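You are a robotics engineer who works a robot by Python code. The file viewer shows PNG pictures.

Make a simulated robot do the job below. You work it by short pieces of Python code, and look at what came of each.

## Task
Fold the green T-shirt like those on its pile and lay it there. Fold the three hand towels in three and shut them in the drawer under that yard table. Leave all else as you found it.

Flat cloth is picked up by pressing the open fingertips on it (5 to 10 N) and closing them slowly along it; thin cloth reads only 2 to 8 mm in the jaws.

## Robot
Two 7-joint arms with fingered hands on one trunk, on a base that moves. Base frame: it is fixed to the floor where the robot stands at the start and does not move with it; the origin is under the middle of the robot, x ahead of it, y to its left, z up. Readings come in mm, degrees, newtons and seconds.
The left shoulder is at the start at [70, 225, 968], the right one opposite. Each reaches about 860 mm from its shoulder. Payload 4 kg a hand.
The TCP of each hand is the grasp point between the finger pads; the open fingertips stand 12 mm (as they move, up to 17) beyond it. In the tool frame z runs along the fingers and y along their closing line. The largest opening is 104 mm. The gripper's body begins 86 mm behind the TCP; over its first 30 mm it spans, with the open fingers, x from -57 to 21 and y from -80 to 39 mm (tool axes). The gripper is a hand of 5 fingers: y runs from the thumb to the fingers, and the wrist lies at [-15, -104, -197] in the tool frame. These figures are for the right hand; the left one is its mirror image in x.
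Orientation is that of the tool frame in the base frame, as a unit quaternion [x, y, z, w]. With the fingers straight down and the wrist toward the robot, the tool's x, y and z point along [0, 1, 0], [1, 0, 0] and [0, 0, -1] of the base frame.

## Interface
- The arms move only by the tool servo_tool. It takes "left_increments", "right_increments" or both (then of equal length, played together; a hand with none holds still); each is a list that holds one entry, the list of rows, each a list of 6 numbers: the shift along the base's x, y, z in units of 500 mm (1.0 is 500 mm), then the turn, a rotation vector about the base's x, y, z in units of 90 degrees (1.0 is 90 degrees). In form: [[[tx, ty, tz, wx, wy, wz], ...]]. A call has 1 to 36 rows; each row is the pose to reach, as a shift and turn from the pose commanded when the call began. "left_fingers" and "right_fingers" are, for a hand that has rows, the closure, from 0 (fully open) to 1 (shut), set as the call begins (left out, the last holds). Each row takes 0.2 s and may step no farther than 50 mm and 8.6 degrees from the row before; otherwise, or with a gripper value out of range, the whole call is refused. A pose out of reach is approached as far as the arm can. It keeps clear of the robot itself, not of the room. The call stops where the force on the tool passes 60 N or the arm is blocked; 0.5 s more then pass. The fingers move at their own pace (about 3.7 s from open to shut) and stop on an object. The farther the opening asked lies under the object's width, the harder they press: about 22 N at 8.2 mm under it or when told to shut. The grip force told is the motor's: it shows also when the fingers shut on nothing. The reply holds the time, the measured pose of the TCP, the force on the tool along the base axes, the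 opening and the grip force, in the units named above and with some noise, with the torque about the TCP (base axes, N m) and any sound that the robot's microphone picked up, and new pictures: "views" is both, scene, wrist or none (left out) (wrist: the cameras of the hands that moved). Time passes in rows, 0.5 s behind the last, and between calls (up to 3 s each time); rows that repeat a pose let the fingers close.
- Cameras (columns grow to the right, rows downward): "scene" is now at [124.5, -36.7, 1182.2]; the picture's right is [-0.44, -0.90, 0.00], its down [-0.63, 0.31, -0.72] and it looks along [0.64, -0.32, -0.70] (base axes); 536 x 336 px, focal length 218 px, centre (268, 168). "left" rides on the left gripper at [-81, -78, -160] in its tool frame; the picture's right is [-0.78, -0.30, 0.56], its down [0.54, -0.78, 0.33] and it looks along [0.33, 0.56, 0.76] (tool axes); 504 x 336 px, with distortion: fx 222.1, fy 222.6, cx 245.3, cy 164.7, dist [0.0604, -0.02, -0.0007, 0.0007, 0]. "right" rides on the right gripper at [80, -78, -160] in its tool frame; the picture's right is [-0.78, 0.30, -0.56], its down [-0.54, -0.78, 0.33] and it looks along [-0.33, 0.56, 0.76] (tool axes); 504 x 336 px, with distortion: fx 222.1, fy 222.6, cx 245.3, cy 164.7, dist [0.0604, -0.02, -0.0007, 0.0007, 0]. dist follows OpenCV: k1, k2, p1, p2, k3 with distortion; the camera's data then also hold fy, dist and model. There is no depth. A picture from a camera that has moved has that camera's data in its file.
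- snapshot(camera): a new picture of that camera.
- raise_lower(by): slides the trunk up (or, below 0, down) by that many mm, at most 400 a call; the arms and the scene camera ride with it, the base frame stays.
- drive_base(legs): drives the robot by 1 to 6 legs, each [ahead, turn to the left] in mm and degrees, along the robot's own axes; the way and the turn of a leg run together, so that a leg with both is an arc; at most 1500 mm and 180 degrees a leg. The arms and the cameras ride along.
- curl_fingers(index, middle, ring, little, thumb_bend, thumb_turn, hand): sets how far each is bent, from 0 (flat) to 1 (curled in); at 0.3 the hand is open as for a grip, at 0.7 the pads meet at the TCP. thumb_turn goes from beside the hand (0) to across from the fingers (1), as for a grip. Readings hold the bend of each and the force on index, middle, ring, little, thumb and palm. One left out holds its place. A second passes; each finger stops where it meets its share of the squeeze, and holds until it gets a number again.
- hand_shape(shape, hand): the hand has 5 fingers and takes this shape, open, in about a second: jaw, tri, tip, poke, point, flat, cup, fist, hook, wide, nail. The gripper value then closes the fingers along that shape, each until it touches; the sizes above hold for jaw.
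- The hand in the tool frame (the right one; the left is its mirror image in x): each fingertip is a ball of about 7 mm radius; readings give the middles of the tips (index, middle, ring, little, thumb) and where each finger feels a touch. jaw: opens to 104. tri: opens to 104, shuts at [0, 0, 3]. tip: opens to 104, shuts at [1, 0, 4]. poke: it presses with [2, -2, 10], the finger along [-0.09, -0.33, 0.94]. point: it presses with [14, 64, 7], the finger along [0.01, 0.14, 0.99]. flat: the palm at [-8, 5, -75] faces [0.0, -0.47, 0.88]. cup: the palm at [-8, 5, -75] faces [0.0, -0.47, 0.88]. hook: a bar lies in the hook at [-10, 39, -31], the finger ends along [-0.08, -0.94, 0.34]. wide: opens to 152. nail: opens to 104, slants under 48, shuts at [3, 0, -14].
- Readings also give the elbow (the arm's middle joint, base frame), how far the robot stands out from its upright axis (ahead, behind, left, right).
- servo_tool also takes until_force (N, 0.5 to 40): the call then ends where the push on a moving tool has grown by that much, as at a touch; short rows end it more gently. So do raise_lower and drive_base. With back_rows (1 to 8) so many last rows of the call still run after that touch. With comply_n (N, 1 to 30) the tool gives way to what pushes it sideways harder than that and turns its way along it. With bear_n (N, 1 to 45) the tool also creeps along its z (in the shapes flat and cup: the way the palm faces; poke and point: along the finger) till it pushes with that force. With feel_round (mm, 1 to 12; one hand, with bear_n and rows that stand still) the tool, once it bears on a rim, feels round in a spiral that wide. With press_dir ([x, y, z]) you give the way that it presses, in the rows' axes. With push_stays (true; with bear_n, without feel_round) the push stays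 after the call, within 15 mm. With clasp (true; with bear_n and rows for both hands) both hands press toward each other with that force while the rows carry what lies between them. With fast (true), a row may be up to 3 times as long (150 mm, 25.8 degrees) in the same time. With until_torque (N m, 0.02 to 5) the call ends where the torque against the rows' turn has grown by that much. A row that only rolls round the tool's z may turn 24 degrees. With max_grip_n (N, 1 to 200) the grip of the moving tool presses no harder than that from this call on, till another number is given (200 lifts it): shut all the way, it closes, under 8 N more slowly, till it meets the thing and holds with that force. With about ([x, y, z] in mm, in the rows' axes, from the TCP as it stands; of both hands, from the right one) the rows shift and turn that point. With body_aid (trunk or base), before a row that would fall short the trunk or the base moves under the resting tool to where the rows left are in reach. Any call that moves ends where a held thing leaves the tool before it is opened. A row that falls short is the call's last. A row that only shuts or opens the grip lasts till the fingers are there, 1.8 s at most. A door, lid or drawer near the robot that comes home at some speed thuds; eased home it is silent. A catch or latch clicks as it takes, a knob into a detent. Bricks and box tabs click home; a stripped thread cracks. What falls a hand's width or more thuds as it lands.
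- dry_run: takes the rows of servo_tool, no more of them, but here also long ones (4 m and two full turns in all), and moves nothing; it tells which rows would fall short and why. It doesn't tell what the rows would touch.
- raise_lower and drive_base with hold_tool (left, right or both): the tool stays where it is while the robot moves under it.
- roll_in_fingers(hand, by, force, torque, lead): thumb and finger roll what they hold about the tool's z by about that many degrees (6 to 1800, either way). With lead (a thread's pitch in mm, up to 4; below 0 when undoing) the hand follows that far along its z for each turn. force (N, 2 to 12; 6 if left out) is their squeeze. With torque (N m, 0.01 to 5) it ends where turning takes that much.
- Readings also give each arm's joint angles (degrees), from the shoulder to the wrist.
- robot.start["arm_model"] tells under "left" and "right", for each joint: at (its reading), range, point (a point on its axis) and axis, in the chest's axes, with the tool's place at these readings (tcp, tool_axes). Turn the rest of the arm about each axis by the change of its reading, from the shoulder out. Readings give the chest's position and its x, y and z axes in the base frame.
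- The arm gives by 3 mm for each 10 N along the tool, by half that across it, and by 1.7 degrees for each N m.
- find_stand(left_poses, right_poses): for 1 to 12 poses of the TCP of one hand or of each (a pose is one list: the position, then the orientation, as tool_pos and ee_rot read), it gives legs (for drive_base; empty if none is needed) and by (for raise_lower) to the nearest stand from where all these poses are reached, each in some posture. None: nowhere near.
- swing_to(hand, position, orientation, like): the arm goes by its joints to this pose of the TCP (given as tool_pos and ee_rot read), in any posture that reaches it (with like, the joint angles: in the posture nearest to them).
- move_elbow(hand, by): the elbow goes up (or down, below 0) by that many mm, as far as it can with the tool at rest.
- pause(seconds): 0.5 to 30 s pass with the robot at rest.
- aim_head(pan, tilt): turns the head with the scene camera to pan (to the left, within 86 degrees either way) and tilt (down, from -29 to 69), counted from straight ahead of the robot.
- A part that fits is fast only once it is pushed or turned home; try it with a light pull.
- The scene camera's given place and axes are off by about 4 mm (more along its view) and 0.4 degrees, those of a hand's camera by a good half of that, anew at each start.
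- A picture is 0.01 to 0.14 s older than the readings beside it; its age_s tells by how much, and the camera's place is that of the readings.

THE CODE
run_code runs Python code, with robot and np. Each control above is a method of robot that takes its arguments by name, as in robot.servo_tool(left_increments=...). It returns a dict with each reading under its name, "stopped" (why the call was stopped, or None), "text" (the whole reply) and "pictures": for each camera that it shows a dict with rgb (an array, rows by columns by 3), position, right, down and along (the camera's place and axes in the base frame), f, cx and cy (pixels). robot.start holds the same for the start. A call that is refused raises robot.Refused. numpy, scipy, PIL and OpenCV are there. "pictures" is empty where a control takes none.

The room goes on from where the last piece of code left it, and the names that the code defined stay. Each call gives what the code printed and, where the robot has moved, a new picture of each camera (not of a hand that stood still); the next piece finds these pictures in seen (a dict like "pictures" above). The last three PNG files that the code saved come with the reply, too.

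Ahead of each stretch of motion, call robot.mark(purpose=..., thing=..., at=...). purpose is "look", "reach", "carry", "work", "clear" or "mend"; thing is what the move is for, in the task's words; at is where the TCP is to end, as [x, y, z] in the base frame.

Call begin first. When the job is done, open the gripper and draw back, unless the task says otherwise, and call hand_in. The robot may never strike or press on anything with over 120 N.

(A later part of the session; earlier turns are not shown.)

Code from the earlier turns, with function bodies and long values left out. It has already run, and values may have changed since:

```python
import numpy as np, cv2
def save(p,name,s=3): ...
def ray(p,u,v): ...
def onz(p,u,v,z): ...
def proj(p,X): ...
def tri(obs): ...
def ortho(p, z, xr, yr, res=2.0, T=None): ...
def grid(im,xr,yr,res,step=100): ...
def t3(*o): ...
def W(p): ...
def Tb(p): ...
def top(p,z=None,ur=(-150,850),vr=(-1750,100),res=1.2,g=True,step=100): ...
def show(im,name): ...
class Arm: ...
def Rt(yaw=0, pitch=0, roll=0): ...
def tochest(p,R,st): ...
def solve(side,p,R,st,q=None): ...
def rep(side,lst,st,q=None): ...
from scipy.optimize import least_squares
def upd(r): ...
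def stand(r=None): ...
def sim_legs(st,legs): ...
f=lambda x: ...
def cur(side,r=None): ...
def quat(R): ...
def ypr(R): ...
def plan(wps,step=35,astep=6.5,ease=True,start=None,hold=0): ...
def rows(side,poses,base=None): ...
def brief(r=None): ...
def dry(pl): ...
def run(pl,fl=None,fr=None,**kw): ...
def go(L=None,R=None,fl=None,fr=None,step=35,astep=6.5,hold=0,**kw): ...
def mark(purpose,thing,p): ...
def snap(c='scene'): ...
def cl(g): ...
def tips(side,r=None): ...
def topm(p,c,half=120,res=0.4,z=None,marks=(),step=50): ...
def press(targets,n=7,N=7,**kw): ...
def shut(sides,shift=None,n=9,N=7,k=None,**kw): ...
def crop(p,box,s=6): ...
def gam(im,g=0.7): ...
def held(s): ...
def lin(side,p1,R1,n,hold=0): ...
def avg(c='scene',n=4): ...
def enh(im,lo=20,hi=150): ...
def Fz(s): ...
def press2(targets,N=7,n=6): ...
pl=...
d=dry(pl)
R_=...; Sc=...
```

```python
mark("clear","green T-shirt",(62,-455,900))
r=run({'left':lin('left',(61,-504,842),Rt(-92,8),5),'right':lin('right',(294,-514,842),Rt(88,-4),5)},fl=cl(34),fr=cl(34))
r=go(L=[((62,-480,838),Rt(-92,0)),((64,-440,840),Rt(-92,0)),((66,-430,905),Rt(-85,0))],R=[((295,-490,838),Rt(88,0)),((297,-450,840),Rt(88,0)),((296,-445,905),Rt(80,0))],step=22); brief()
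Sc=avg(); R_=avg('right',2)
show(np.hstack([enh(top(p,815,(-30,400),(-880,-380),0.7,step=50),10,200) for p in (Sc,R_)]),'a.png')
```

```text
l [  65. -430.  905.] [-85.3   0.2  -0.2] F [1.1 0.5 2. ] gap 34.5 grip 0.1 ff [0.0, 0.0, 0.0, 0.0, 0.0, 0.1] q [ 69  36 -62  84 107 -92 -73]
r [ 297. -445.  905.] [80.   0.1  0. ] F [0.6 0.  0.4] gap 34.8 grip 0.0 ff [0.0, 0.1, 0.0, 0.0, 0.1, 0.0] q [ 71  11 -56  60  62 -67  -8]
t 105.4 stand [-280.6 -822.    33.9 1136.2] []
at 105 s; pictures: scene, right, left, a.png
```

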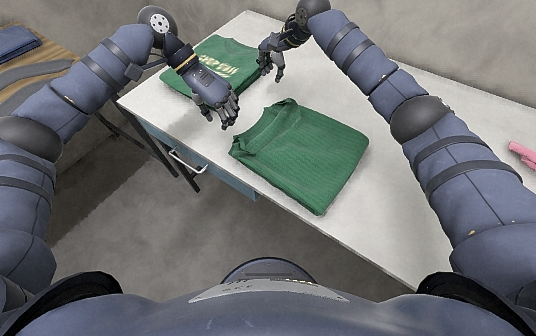

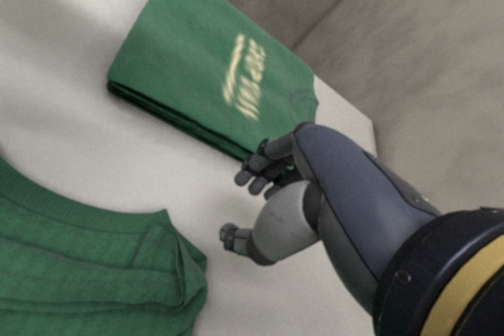

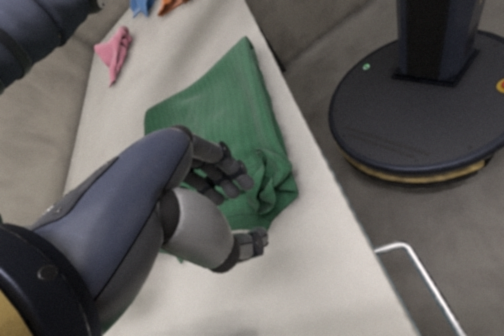

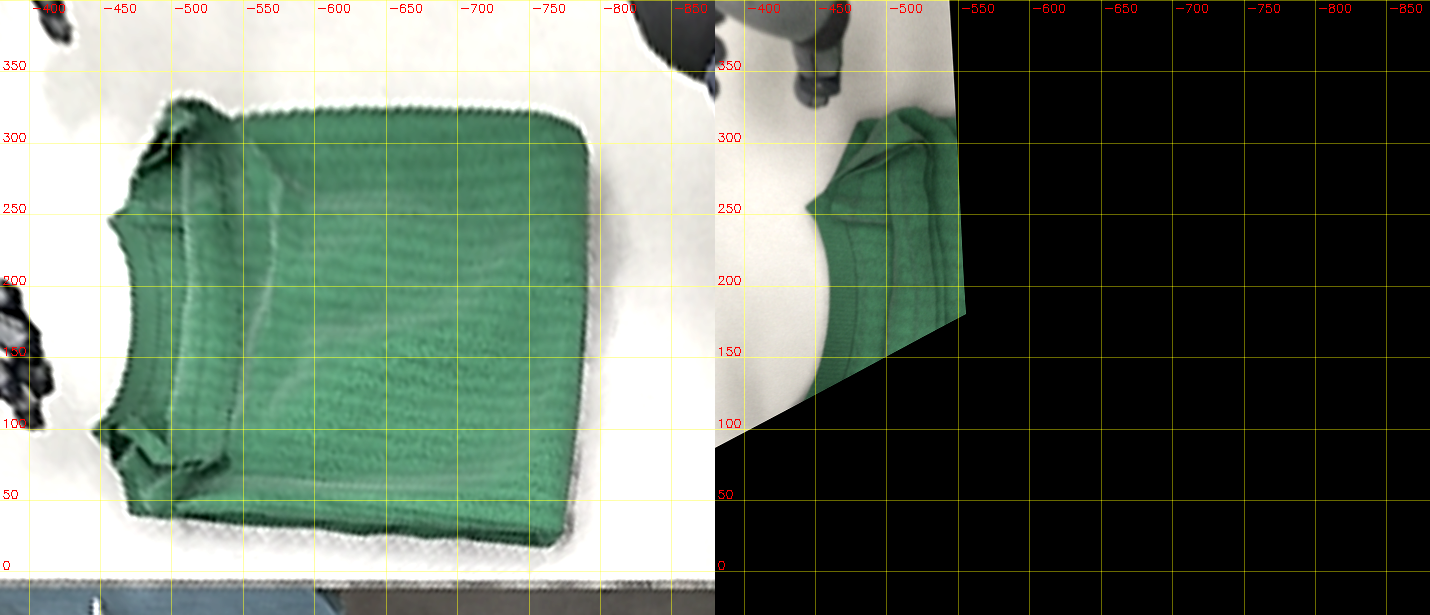

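```python
for st in [(-285,-410,-45,1136),(-285,-410,-35,1136)]:
    print(st)
    ql=rep('left',[('g',(288,-768,822),Rt(-102,-12)),('up',(288,-700,950),Rt(-102,0))],st)
    qr=rep('right',[('g',(45,-755,822),Rt(-82,-12)),('up',(45,-690,950),Rt(-82,0))],st)
for st in [(-285,-410,15,1300),(-285,-410,15,1240)]:
    print(st)
    rep('left',[('hang',(490,-76,1160),Rt(-10,20)),('mid',(330,-76,1000),Rt(-10,30)),('end',(165,-76,860),Rt(-10,45)),('out',(110,-76,870),Rt(-10,45))],st)
    rep('right',[('hang',(490,-320,1160),Rt(10,20)),('mid',(330,-320,1000),Rt(10,30)),('end',(165,-320,860),Rt(10,45)),('out',(110,-320,870),Rt(10,45))],st)
st=stand()
f=lambda x:[[50,x[0]],[x[1],0],[70,x[2]]]
x=least_squares(lambda x:sim_legs(st,f(x))-np.array([-285,-410,-40]),[60,300,-130]).x; print(f(x))
```

```text
(-285, -410, -45, 1136)
  l g            err    0   0 q [ 64  23 -55  59  70 -75 -31] elbow [ 355  337 -125] reach 576
  l up           err    0   0 q [ 69  44 -55  84  87 -74 -24] elbow [307 442 -78] reach 501
  r g            err    0   0 q [  88   14 -106  102   65  -90  129] elbow [ 395 -284  -14] reach 434
  r up           err    0   0 q [ 118   -3 -111  107   88  -90  142] elbow [ 363 -191  149] reach 411
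(-285, -410, -35, 1136)
  l g            err    0   0 q [ 70   4 -57  39  69 -73 -41] elbow [ 384  231 -103] reach 616
  l up           err    0   0 q [ 74  27 -59  73  86 -75 -29] elbow [362 361 -74] reach 539
  r g            err    0   0 q [  89   26 -107  111   64  -92  135] elbow [ 374 -354  -13] reach 396
  r up           err    0   0 q [ 121    7 -115  116   90  -91  149] elbow [ 358 -246  161] reach 375
(-285, -410, 15, 1300)
  l hang         err    0   0 q [ 77   8 -35  35  51 -50 -15] elbow [393 261 -59] reach 621
  l mid          err    0   0 q [ 34  33 -35  90  38 -34   7] elbow [ 241  395 -227] reach 482
  l end          err    0   0 q [ -5  37 -26  94  23   9   8] elbow [  63  418 -269] reach 466
  l out          err    0   0 q [-17  40 -20 102  26  10   4] elbow [  13  433 -251] reach 432
  r hang         err    0   0 q [ 70  15 -51  70  18 -71  46] elbow [ 378 -296  -98] reach 547
  r mid          err    0   0 q [ 32  18 -50 103 -20 -72  60] elbow [ 249 -311 -265] reach 429
  r end          err    0   0 q [  0  13 -58  96 -77 -63  92] elbow [  80 -285 -325] reach 458
  r out          err    0   0 q [ -6  13 -61 101 -82 -66  90] elbow [  43 -282 -325] reach 439
(-285, -410, 15, 1240)
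  l hang         err    0   0 q [ 83   7 -35  33  51 -54 -15] elbow [398 256 -21] reach 625
  l mid          err    0   0 q [ 39  35 -35  95  39 -42  11] elbow [ 256  406 -204] reach 462
  l end          err    0   0 q [ -8  40 -20 106  16  -1  17] elbow [  53  430 -259] reach 419
  l out          err    0   0 q [-21  42 -12 114  16   1  17] elbow [   1  441 -240] reach 383
  r hang         err    0   0 q [ 78  16 -54  69  24 -74  45] elbow [ 388 -298  -55] reach 551
  r mid          err    0   0 q [ 40  20 -52 108 -13 -81  59] elbow [ 282 -320 -235] reach 408
  r end          err    0   0 q [  0  14 -57 108 -71 -65  80] elbow [  79 -289 -324] reach 410
  r out          err    0   0 q [ -8  13 -59 112 -78 -66  78] elbow [  35 -280 -324] reach 390
[[50, np.float64(67.4381863863421)], [np.float64(347.8131855074503), 0], [70, np.float64(-141.3381863863421)]]
at 105 s; pictures: none, as the robot has not moved
```

```python
st=stand()
f=lambda x:[[-40,x[0]],[x[1],0],[-40,x[2]]]
x=least_squares(lambda x:sim_legs(st,f(x))-np.array([-280,-412,-46]),[-120,-300,40]).x
legs=[[round(float(a),1),round(float(b),1)] for a,b in f(x)]; print(legs)
mark("reach","green T-shirt",(288,-768,822))
r=upd(robot.drive_base(legs=legs)); brief()
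Sc=avg(); save(Sc,'a.png'); show(top(Sc,815,(-100,600),(-1000,50),0.8,step=50),'b.png')
```

```text
[[-40.0, -130.4], [-359.0, 0.0], [-40.0, 50.5]]
l [ 163. -659.  905.] [-1.622e+02  1.000e-01 -2.000e-01] F [1.3 0.3 3.5] gap 34.5 grip 0.1 ff [0.0, 0.0, 0.0, 0.0, 0.1, 0.0] q [ 68  36 -62  84 107 -92 -72]
r [ 199. -887.  905.] [ 2.6  0.1 -0.1] F [ 3.  -0.6  0.8] gap 34.8 grip 0.1 ff [0.0, 0.1, 0.0, 0.0, 0.1, 0.0] q [ 70  11 -56  60  62 -67  -8]
t 115.6 stand [-295.5 -405.4  -43.7 1136.3] []
at 116 s; pictures: scene, right, left, a.png, b.png
```

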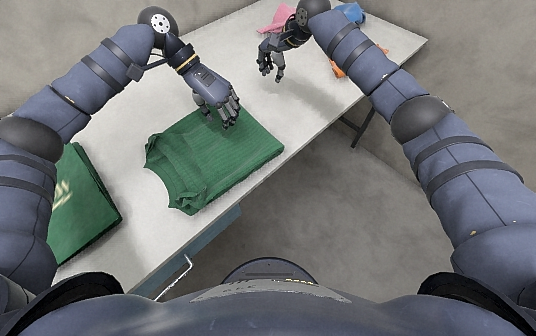

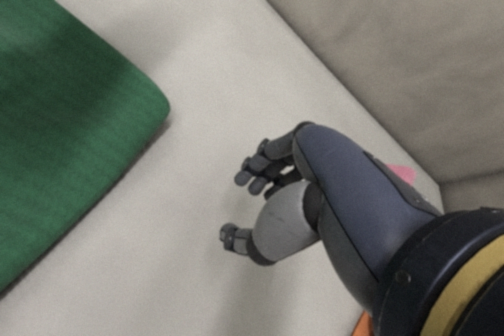

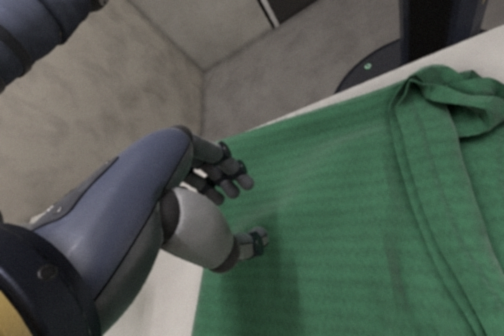

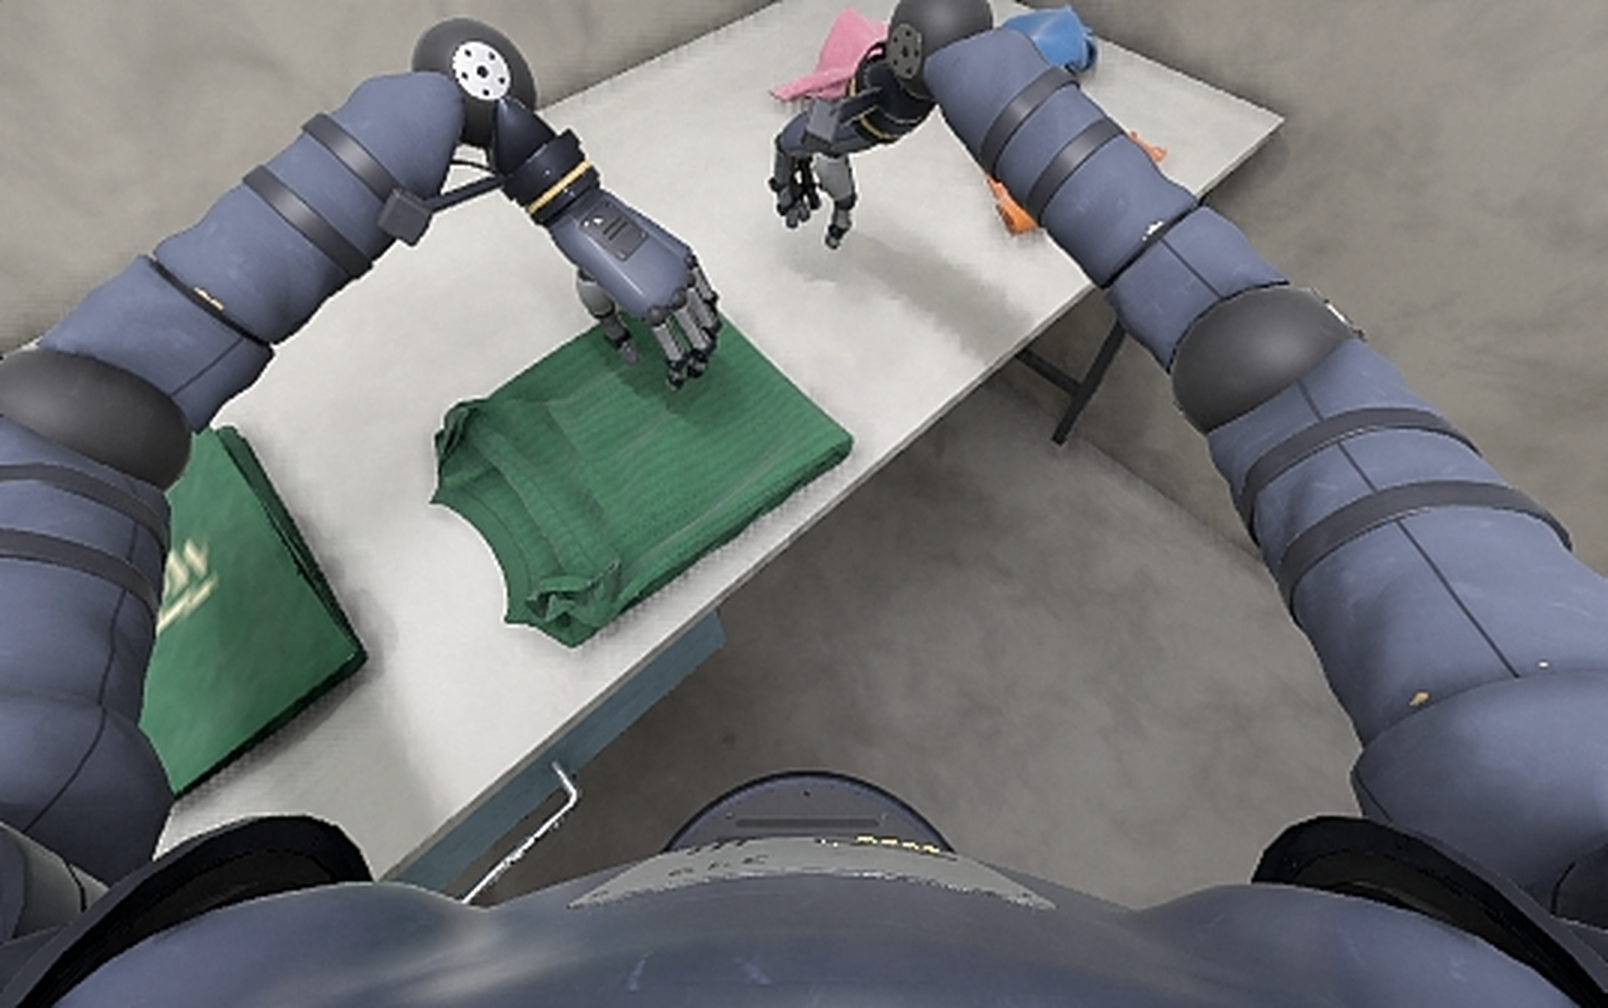

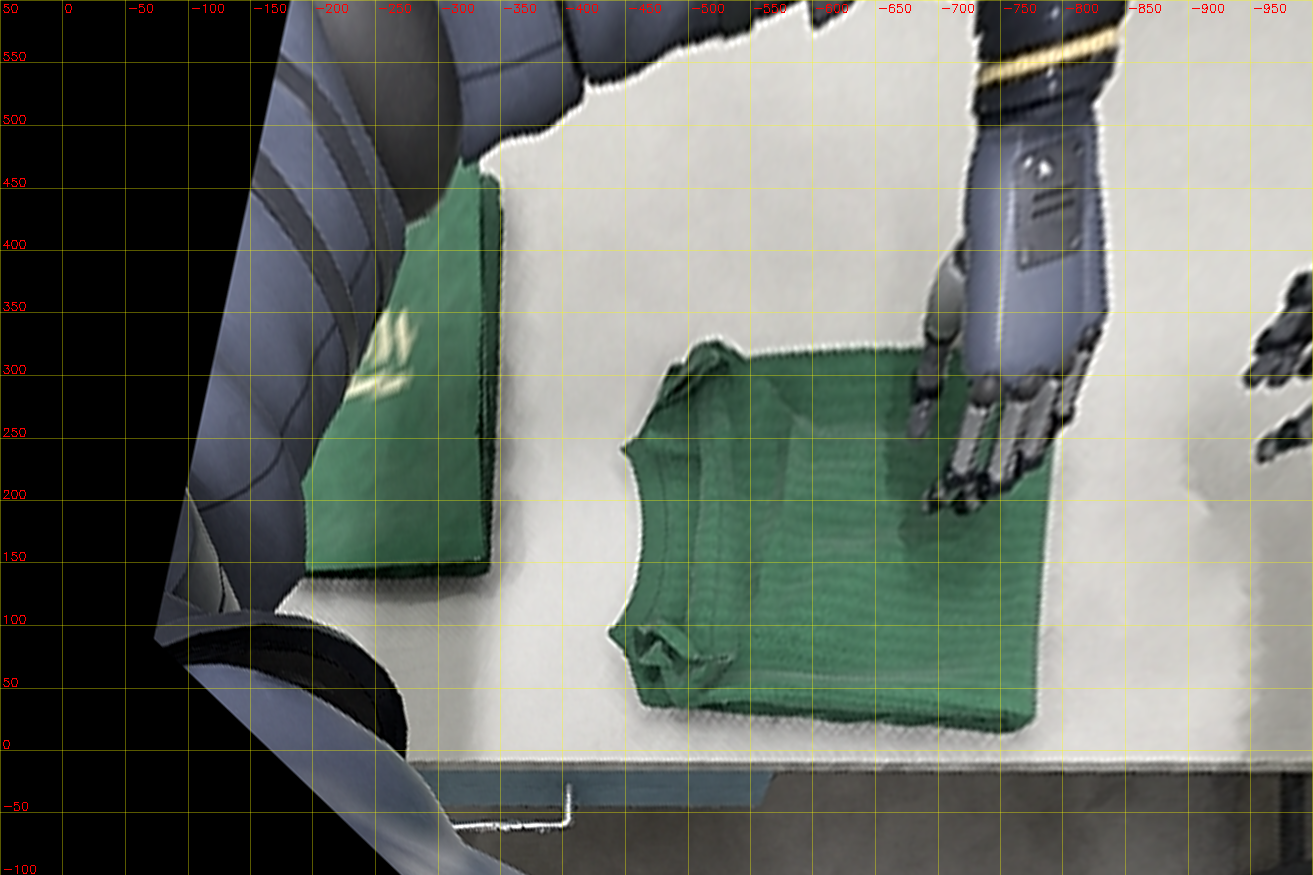

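```python
R_=avg('right',2)
im1=enh(top(R_,812,(0,400),(-900,-600),0.6,step=50),10,200)
mark("reach","green T-shirt",(288,-772,822))
pl=plan({'left':[((250,-720,900),Rt(-125,-4)),((288,-772,850),Rt(-103,-12))],'right':[((90,-830,900),Rt(-50,-4)),((47,-758,850),Rt(-83,-12))]},astep=7.5)
d=dry(pl)
if 'every row' in d['text']:
    r=run(pl,fl=cl(62),fr=cl(62)); brief()
    L=avg('left',2);R_=avg('right',2)
    show(enh(np.hstack([topm(p,cur(s)[0],z=812,marks=tips(s)) for s,p in (('left',L),('right',R_))]),10,200),'a.png')
show(im1,'b.png')
```

```text
14 rows: every row is in reach
left fingertips at the last pose, as now bent (base frame): [[716.0, -782.0, 841.0], [731.0, -790.0, 841.0], [745.0, -797.0, 845.0], [758.0, -808.0, 856.0], [742.0, -741.0, 852.0]]
right fingertips at the last pose, as now bent (base frame): [[503.0, -722.0, 841.0], [486.0, -720.0, 841.0], [469.0, -721.0, 845.0], [454.0, -724.0, 856.0], [501.0, -673.0, 852.0]]
l [ 288. -772.  850.] [-102.9  -11.9    0. ] F [1.7 0.3 2.9] gap 61.2 grip 0.0 ff [0.0, 0.0, 0.1, 0.0, 0.0, 0.0] q [ 75  22 -70  52  84 -71 -33]
r [  47. -758.  850.] [-82.8 -11.9   0. ] F [ 0.5 -1.1  0.7] gap 61.5 grip 0.0 ff [0.0, 0.0, 0.1, 0.0, 0.0, 0.0] q [  63   14  -72  101   42 -115  111]
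t 118.8 stand [-295.5 -405.4  -43.7 1137. ] []
at 119 s; pictures: scene, right, left, a.png, b.png
```

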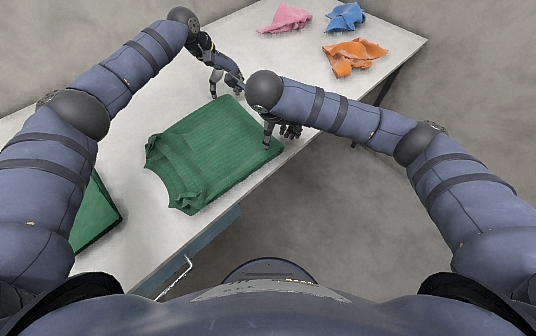

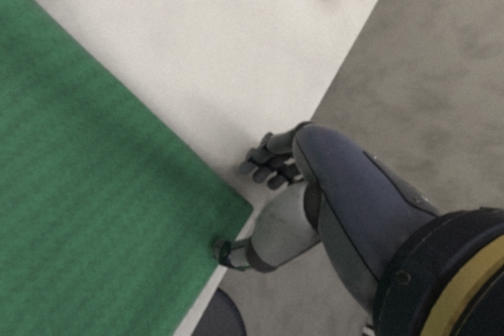

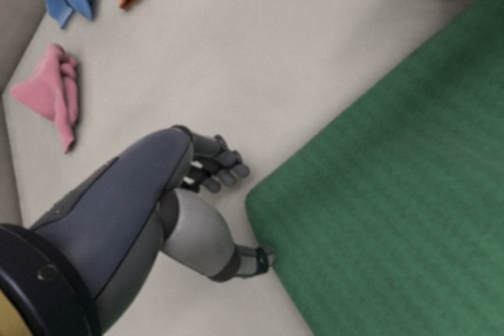

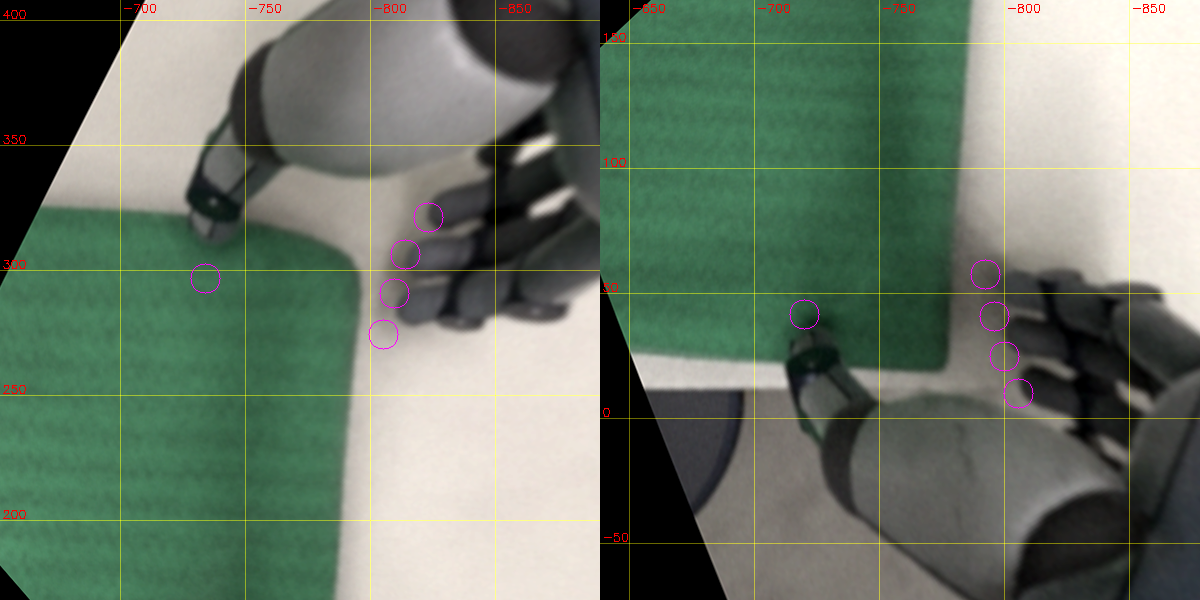

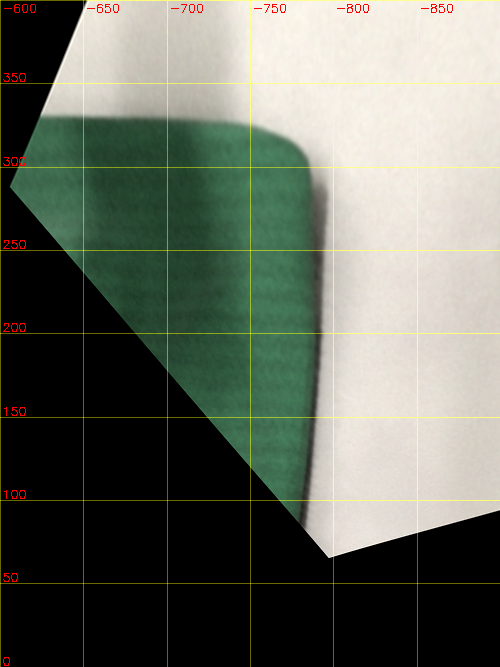

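```python
RL=Rt(-103,-12);RR=Rt(-83,-12)
r=press2({'left':((285,-770,818),RL),'right':((47,-755,818),RR)},N=7,n=7); brief(); print(tips('left').round(),tips('right').round())
r=shut(['left','right'],{'left':(2,18,0),'right':(0,18,0)},n=13,k=9,N=7); brief(); print(held('left'),held('right'))
L=snap('left');R_=snap('right')
show(gam(np.hstack([crop(L,(180,140,330,290),5),crop(R_,(150,130,300,280),5)])),'a.png')
```

```text
l [ 285. -770.  819.] [-102.9  -11.3    0.2] F [ 1.4 -0.2  8.1] gap 61.2 grip 0.1 ff [5.2, 1.6, 0.1, 0.1, 0.0, 0.1] q [ 71  22 -70  52  82 -68 -34]
r [  47. -755.  819.] [-83.3 -11.4   0.4] F [ 0.4 -0.4  5.2] gap 61.5 grip 0.0 ff [2.1, 3.2, 0.0, 0.0, 0.1, 0.0] q [  60   14  -75  100   38 -112  112]
t 123.3 stand [-295.5 -405.4  -43.7 1136.9] []
[[ 271. -803.  808.]
 [ 287. -807.  808.]
 [ 303. -812.  811.]
 [ 318. -821.  823.]
 [ 293. -731.  823.]] [[  57. -790.  808.]
 [  39. -792.  807.]
 [  24. -796.  811.]
 [   9. -802.  823.]
 [  41. -717.  824.]]
l [ 286. -751.  816.] [-1.03e+02 -1.19e+01  1.00e-01] F [0.3 0.3 8.4] gap 0.0 grip 22.1 ff [0.1, 0.1, 0.0, 0.0, 0.0, 0.0] q [ 70  25 -70  57  82 -68 -33]
r [  47. -736.  815.] [-83.2 -12.1   0.3] F [ 2.1 -0.1  6.5] gap 5.4 grip 22.3 ff [0.1, 0.0, 0.1, 0.0, 0.1, 0.0] q [  59   12  -75  100   38 -113  114]
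t 126.5 stand [-295.6 -405.3  -43.7 1136.9] []
{'thumb': [-0.1, -15.8, 2.8], 'index': [-6.2, 4.8, 4.6], 'middle': [12.4, 5.1, 4.5], 'gap': 0.0} {'thumb': [-0.4, -17.7, 2.4], 'index': [5.7, 5.7, 4.2], 'middle': [-12.4, 5.4, 3.6], 'gap': 5.4}
at 128 s; pictures: scene, right, left, a.png
```

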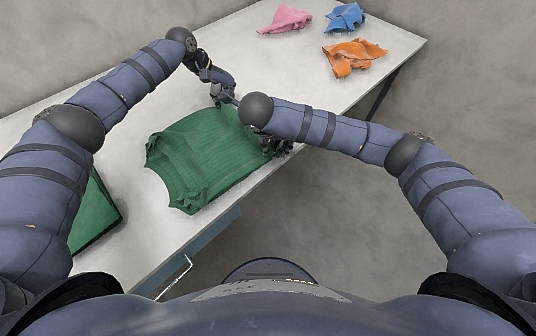

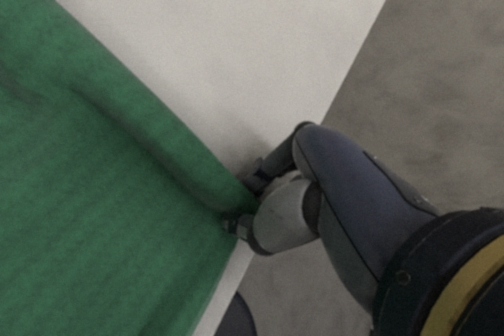

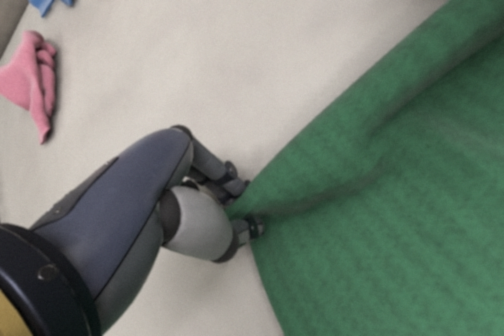

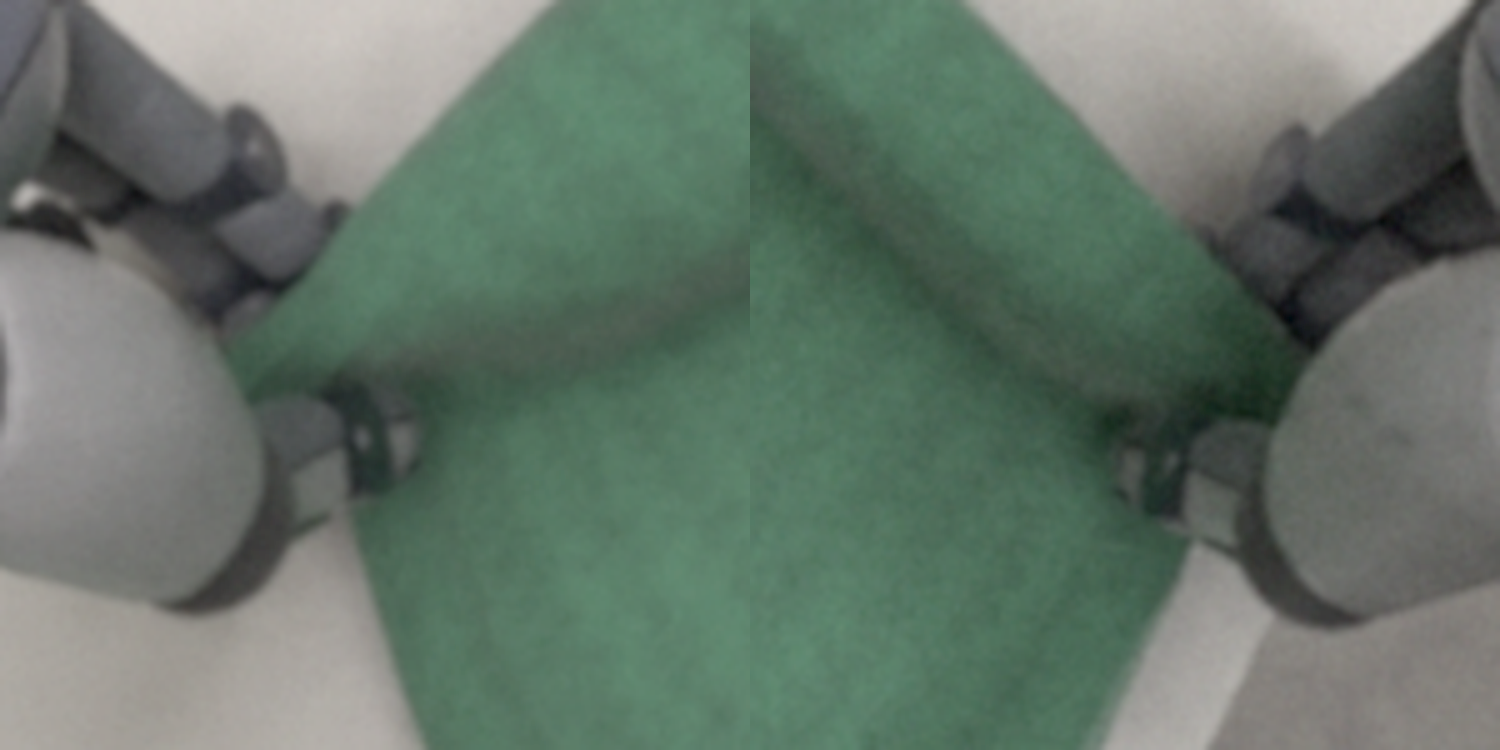

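```python
mark("carry","green T-shirt",(165,-76,860))
r=upd(robot.raise_lower(by=200)); brief()
pL,pR=cur('left')[0],cur('right')[0]; SP=np.linalg.norm(pL-pR)+3; print('spacing',SP)
def pair(c,yaw,pitch,sp,toe=10):
    a=np.radians(yaw); e=np.array([-np.sin(a),np.cos(a),0])*sp/2; c=np.array(c,float)
    return (c+e,Rt(yaw-toe,pitch)),(c-e,Rt(yaw+toe,pitch))
w=[pair((185,-765,1110),-80,-4,SP),pair((215,-810,1190),-62,10,SP)]
pl=plan({'left':[a[0] for a in w],'right':[a[1] for a in w]},step=25,astep=5); d=dry(pl)
if 'every row' in d['text']:
    r=run(pl); brief(); print(held('left'),held('right')); save(snap(),'a.png')
```

```text
l [ 287. -751. 1011.] [-103.1  -11.9    0. ] F [-1.  -0.3  1.9] gap 0.0 grip 22.7 ff [0.1, 0.1, 0.1, 0.1, 0.1, 0.0] q [ 70  25 -70  57  82 -68 -33]
r [  47. -736. 1011.] [-83.4 -12.   -0. ] F [ 2.5  0.4 -0.2] gap 0.0 grip 22.2 ff [0.1, 0.0, 0.0, 0.1, 0.0, 0.0] q [  59   12  -75  100   38 -113  114]
t 132.2 stand [-295.5 -405.4  -43.7 1335.9] []
spacing 243.39486267389316
11 rows: every row is in reach
left fingertips at the last pose, as now bent (base frame): [[765.0, -757.0, 1187.0], [784.0, -755.0, 1187.0], [796.0, -748.0, 1190.0], [812.0, -746.0, 1203.0], [769.0, -737.0, 1185.0]]
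right fingertips at the last pose, as now bent (base frame): [[543.0, -819.0, 1188.0], [528.0, -826.0, 1186.0], [510.0, -831.0, 1190.0], [496.0, -836.0, 1204.0], [529.0, -804.0, 1185.0]]
l [ 322. -753. 1191.] [-71.9   9.9  -0. ] F [-0.6 -1.7  0.6] gap 0.0 grip 22.1 ff [0.0, 0.0, 0.0, 0.1, 0.1, 0.1] q [ 76  40 -62  83  68 -61  11]
r [ 107. -867. 1191.] [-51.8   9.7  -0.1] F [3.  0.7 0.6] gap 0.0 grip 22.0 ff [0.0, 0.0, 0.0, 0.1, 0.1, 0.0] q [ 92  25 -87 101  46 -88  84]
t 135.2 stand [-295.5 -405.4  -43.7 1335.8] []
{'thumb': [2.1, -14.8, 4.2], 'index': [-7.0, 4.3, 5.3], 'middle': [13.5, 3.7, 6.4], 'gap': 0.0} {'thumb': [3.0, -16.1, 3.5], 'index': [6.9, 5.7, 5.5], 'middle': [-6.6, 4.1, 6.2], 'gap': 0.0}
at 136 s; pictures: scene, right, left, a.png
```

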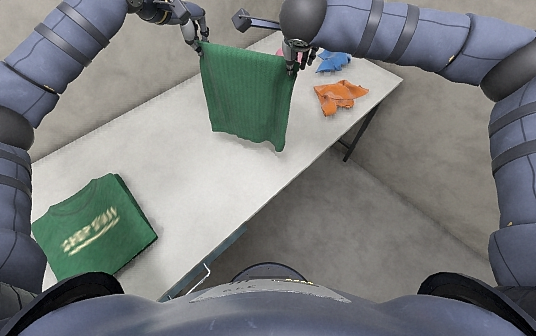

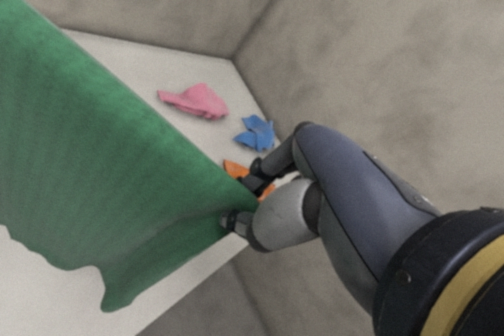

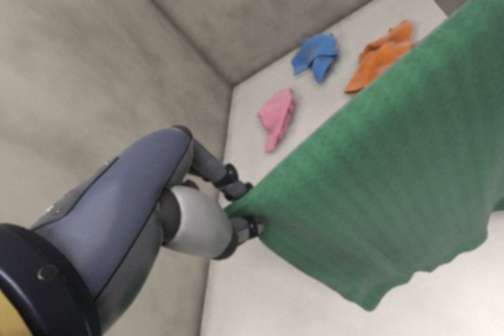

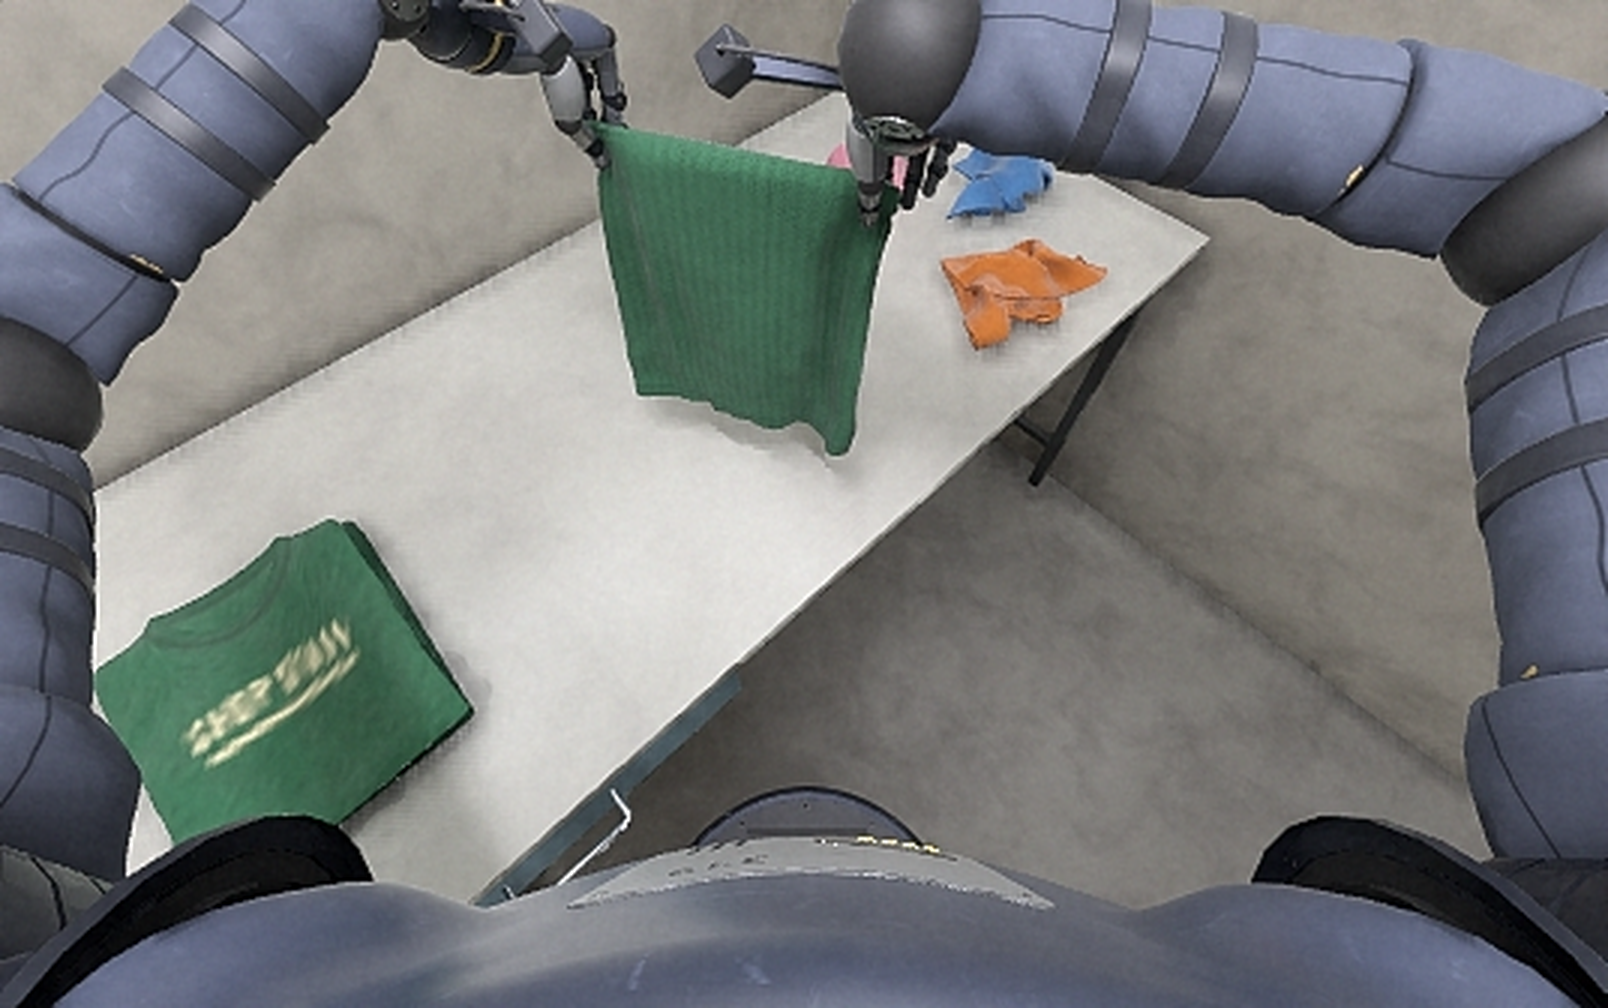

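```python
print(tri([(seen['scene'],640/3,393/3),(seen['left'],370,311)]),tri([(seen['scene'],838/3,456/3),(seen['right'],108,311)]))
print(Tb(tri([(seen['scene'],640/3,393/3),(seen['left'],370,311)])[0]),Tb(tri([(seen['scene'],838/3,456/3),(seen['right'],108,311)])[0]))
r=upd(robot.drive_base(legs=[[0,58]])); brief(); print(held('left'),held('right'))
Sc=avg(); save(Sc,'a.png'); show(top(Sc,832,(0,600),(-500,50),0.7,step=50),'b.png')
```

```text
(array([ 765.8, -692.2,  901.5]), [[-1.7, 0.3], [1.3, -4.5]]) (array([ 512.8, -754.2,  897.4]), [[-0.9, 0.2], [2.5, -0.1]])
[ 306.36420888 -694.88581905  901.5       ] [  72.37956249 -809.35933239  897.4       ]
l [ 319.  -55. 1191.] [-13.    9.9   0.1] F [ 2.1 -0.9  1.2] gap 0.0 grip 22.9 ff [0.0, 0.0, 0.0, 0.0, 0.0, 0.0] q [ 76  40 -62  83  68 -61  11]
r [ 307. -299. 1191.] [ 7.1  9.9 -0. ] F [0.4 1.5 0.4] gap 0.0 grip 22.1 ff [0.1, 0.1, 0.1, 0.1, 0.0, 0.1] q [ 92  25 -87 101  46 -88  84]
t 140.5 stand [-296.  -402.5   15.4 1335.8] []
{'thumb': [5.5, -15.9, 2.6], 'index': [-7.4, 2.1, 3.9], 'middle': [6.0, 4.8, 7.0], 'gap': 0.0} {'thumb': [6.8, -14.8, 4.7], 'index': [6.9, 5.7, 5.5], 'middle': [-5.5, 2.8, 6.1], 'gap': 0.0}
at 143 s; pictures: scene, right, left, a.png, b.png
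```

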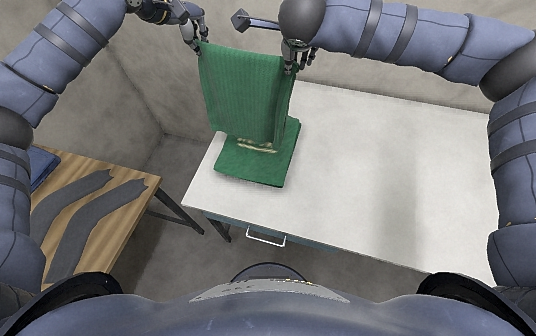

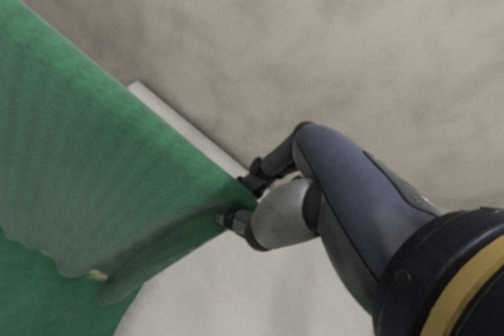

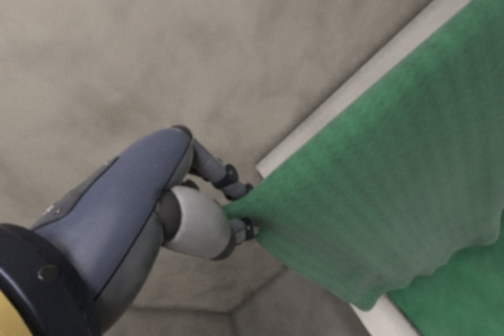

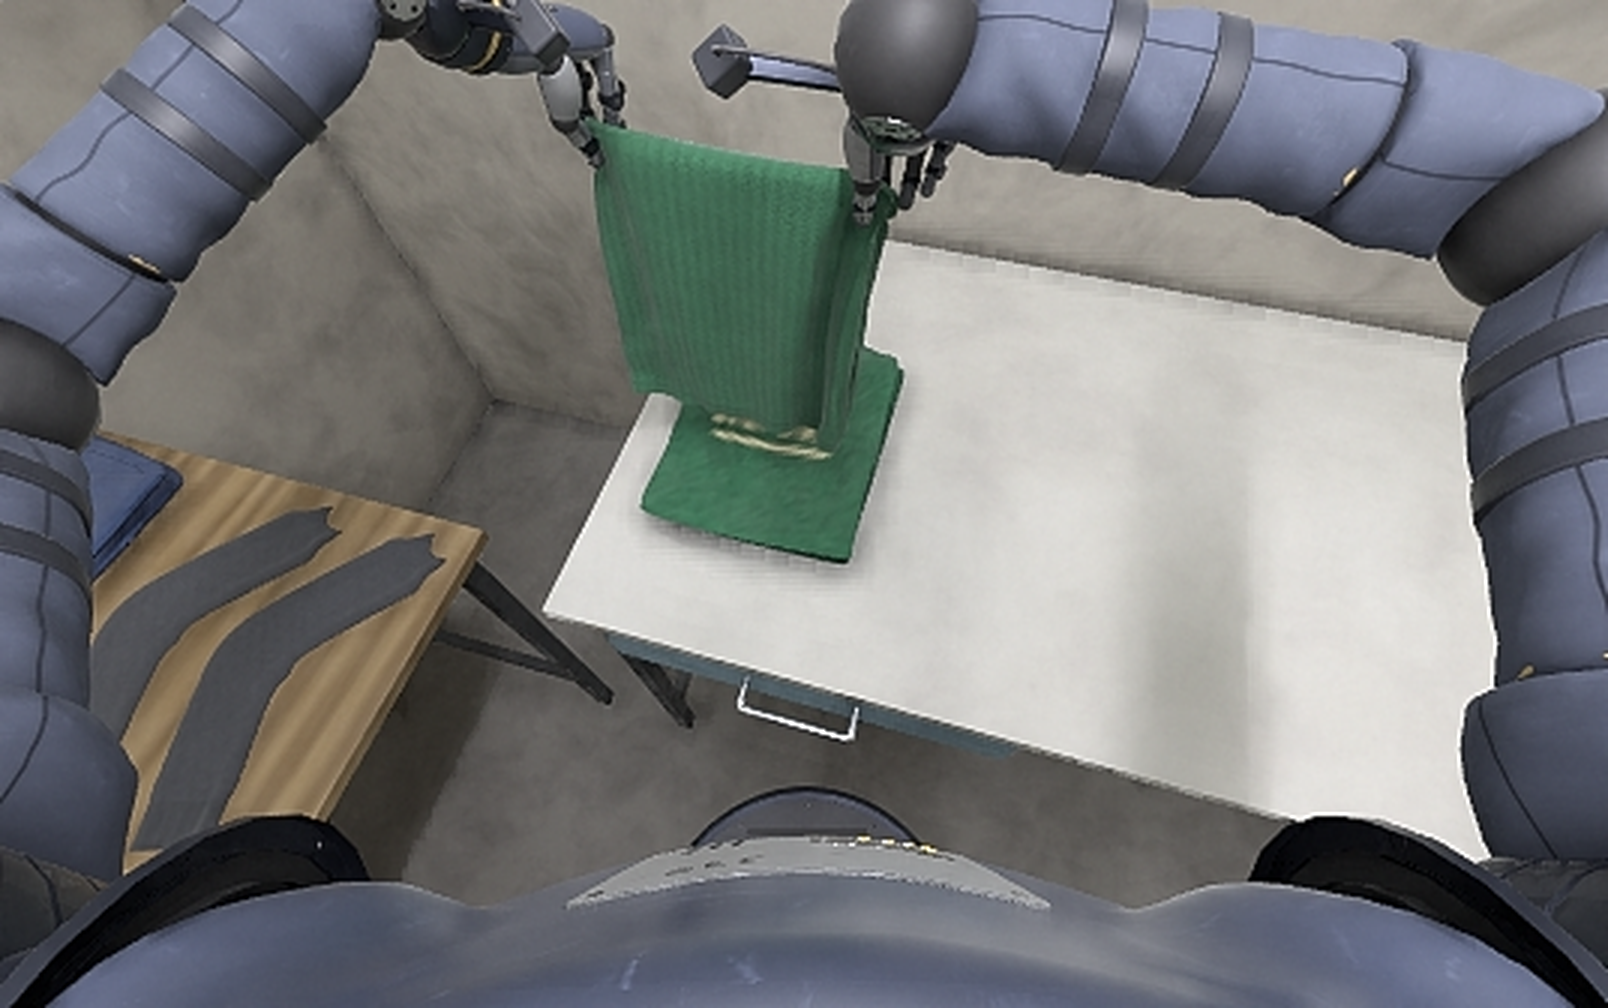

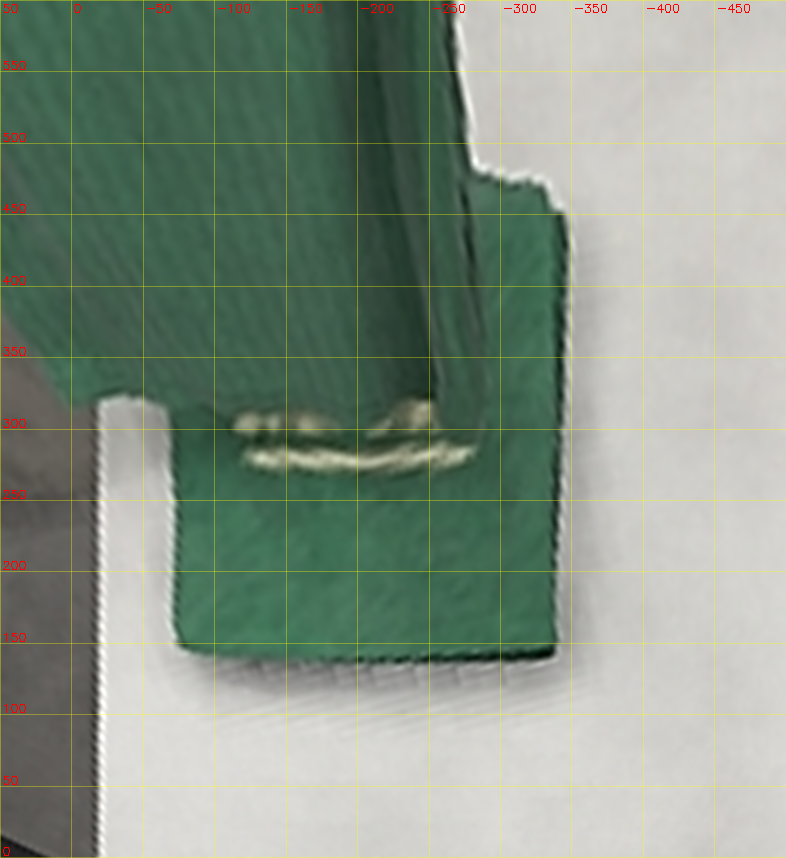

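```python
r=upd(robot.drive_base(legs=[[55,0]])); brief()
VC=-199
w=[pair((480,VC,1175),0,25,SP,8),pair((545,VC,1150),0,30,SP,8)]
pl=plan({'left':[a[0] for a in w],'right':[a[1] for a in w]},step=20,astep=5,hold=2); d=dry(pl)
if 'every row' in d['text']:
    r=run(pl); brief(); print(held('left'),held('right')); save(snap(),'a.png')
```

```text
l [ 376.  -39. 1188.] [-12.9   9.6  -0. ] F [ 0.7 -0.6  2.3] gap 0.0 grip 21.9 ff [0.0, 0.0, 0.1, 0.1, 0.0, 0.1] q [ 76  40 -62  83  68 -61  11]
r [ 362. -283. 1189.] [ 7.1  9.7 -0.1] F [2.1 2.7 0.7] gap 0.0 grip 21.8 ff [0.1, 0.1, 0.1, 0.0, 0.0, 0.1] q [ 92  25 -87 101  46 -88  84]
t 144.2 stand [-243.2 -393.6   15.4 1335.7] []
14 rows: every row is in reach
left fingertips at the last pose, as now bent (base frame): [[1128.0, -147.0, 1150.0], [1136.0, -137.0, 1149.0], [1136.0, -114.0, 1151.0], [1137.0, -98.0, 1163.0], [1118.0, -131.0, 1142.0]]
right fingertips at the last pose, as now bent (base frame): [[1083.0, -371.0, 1150.0], [1080.0, -384.0, 1148.0], [1073.0, -404.0, 1152.0], [1067.0, -420.0, 1164.0], [1065.0, -370.0, 1141.0]]
l [ 542.  -78. 1152.] [-8.2 30.3  0.1] F [ 0.5 -0.7  0.5] gap 0.0 grip 22.4 ff [0.0, 0.0, 0.0, 0.0, 0.0, 0.1] q [ 73  15 -61  45  59 -28   2]
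r [ 543. -321. 1152.] [ 7.9 30.2 -0.2] F [0.3 1.9 0.6] gap 0.0 grip 22.0 ff [0.0, 0.0, 0.1, 0.1, 0.0, 0.0] q [ 84  26 -92  76  19 -58  83]
t 148.5 stand [-243.  -393.5   15.4 1336.5] []
{'thumb': [6.0, -13.4, 2.8], 'index': [-7.3, 2.8, 4.2], 'middle': [5.2, 6.4, 7.5], 'gap': 0.0} {'thumb': [6.8, -14.8, 4.7], 'index': [6.9, 5.7, 5.5], 'middle': [-5.5, 2.8, 6.1], 'gap': 0.0}
at 150 s; pictures: scene, right, left, a.png
```

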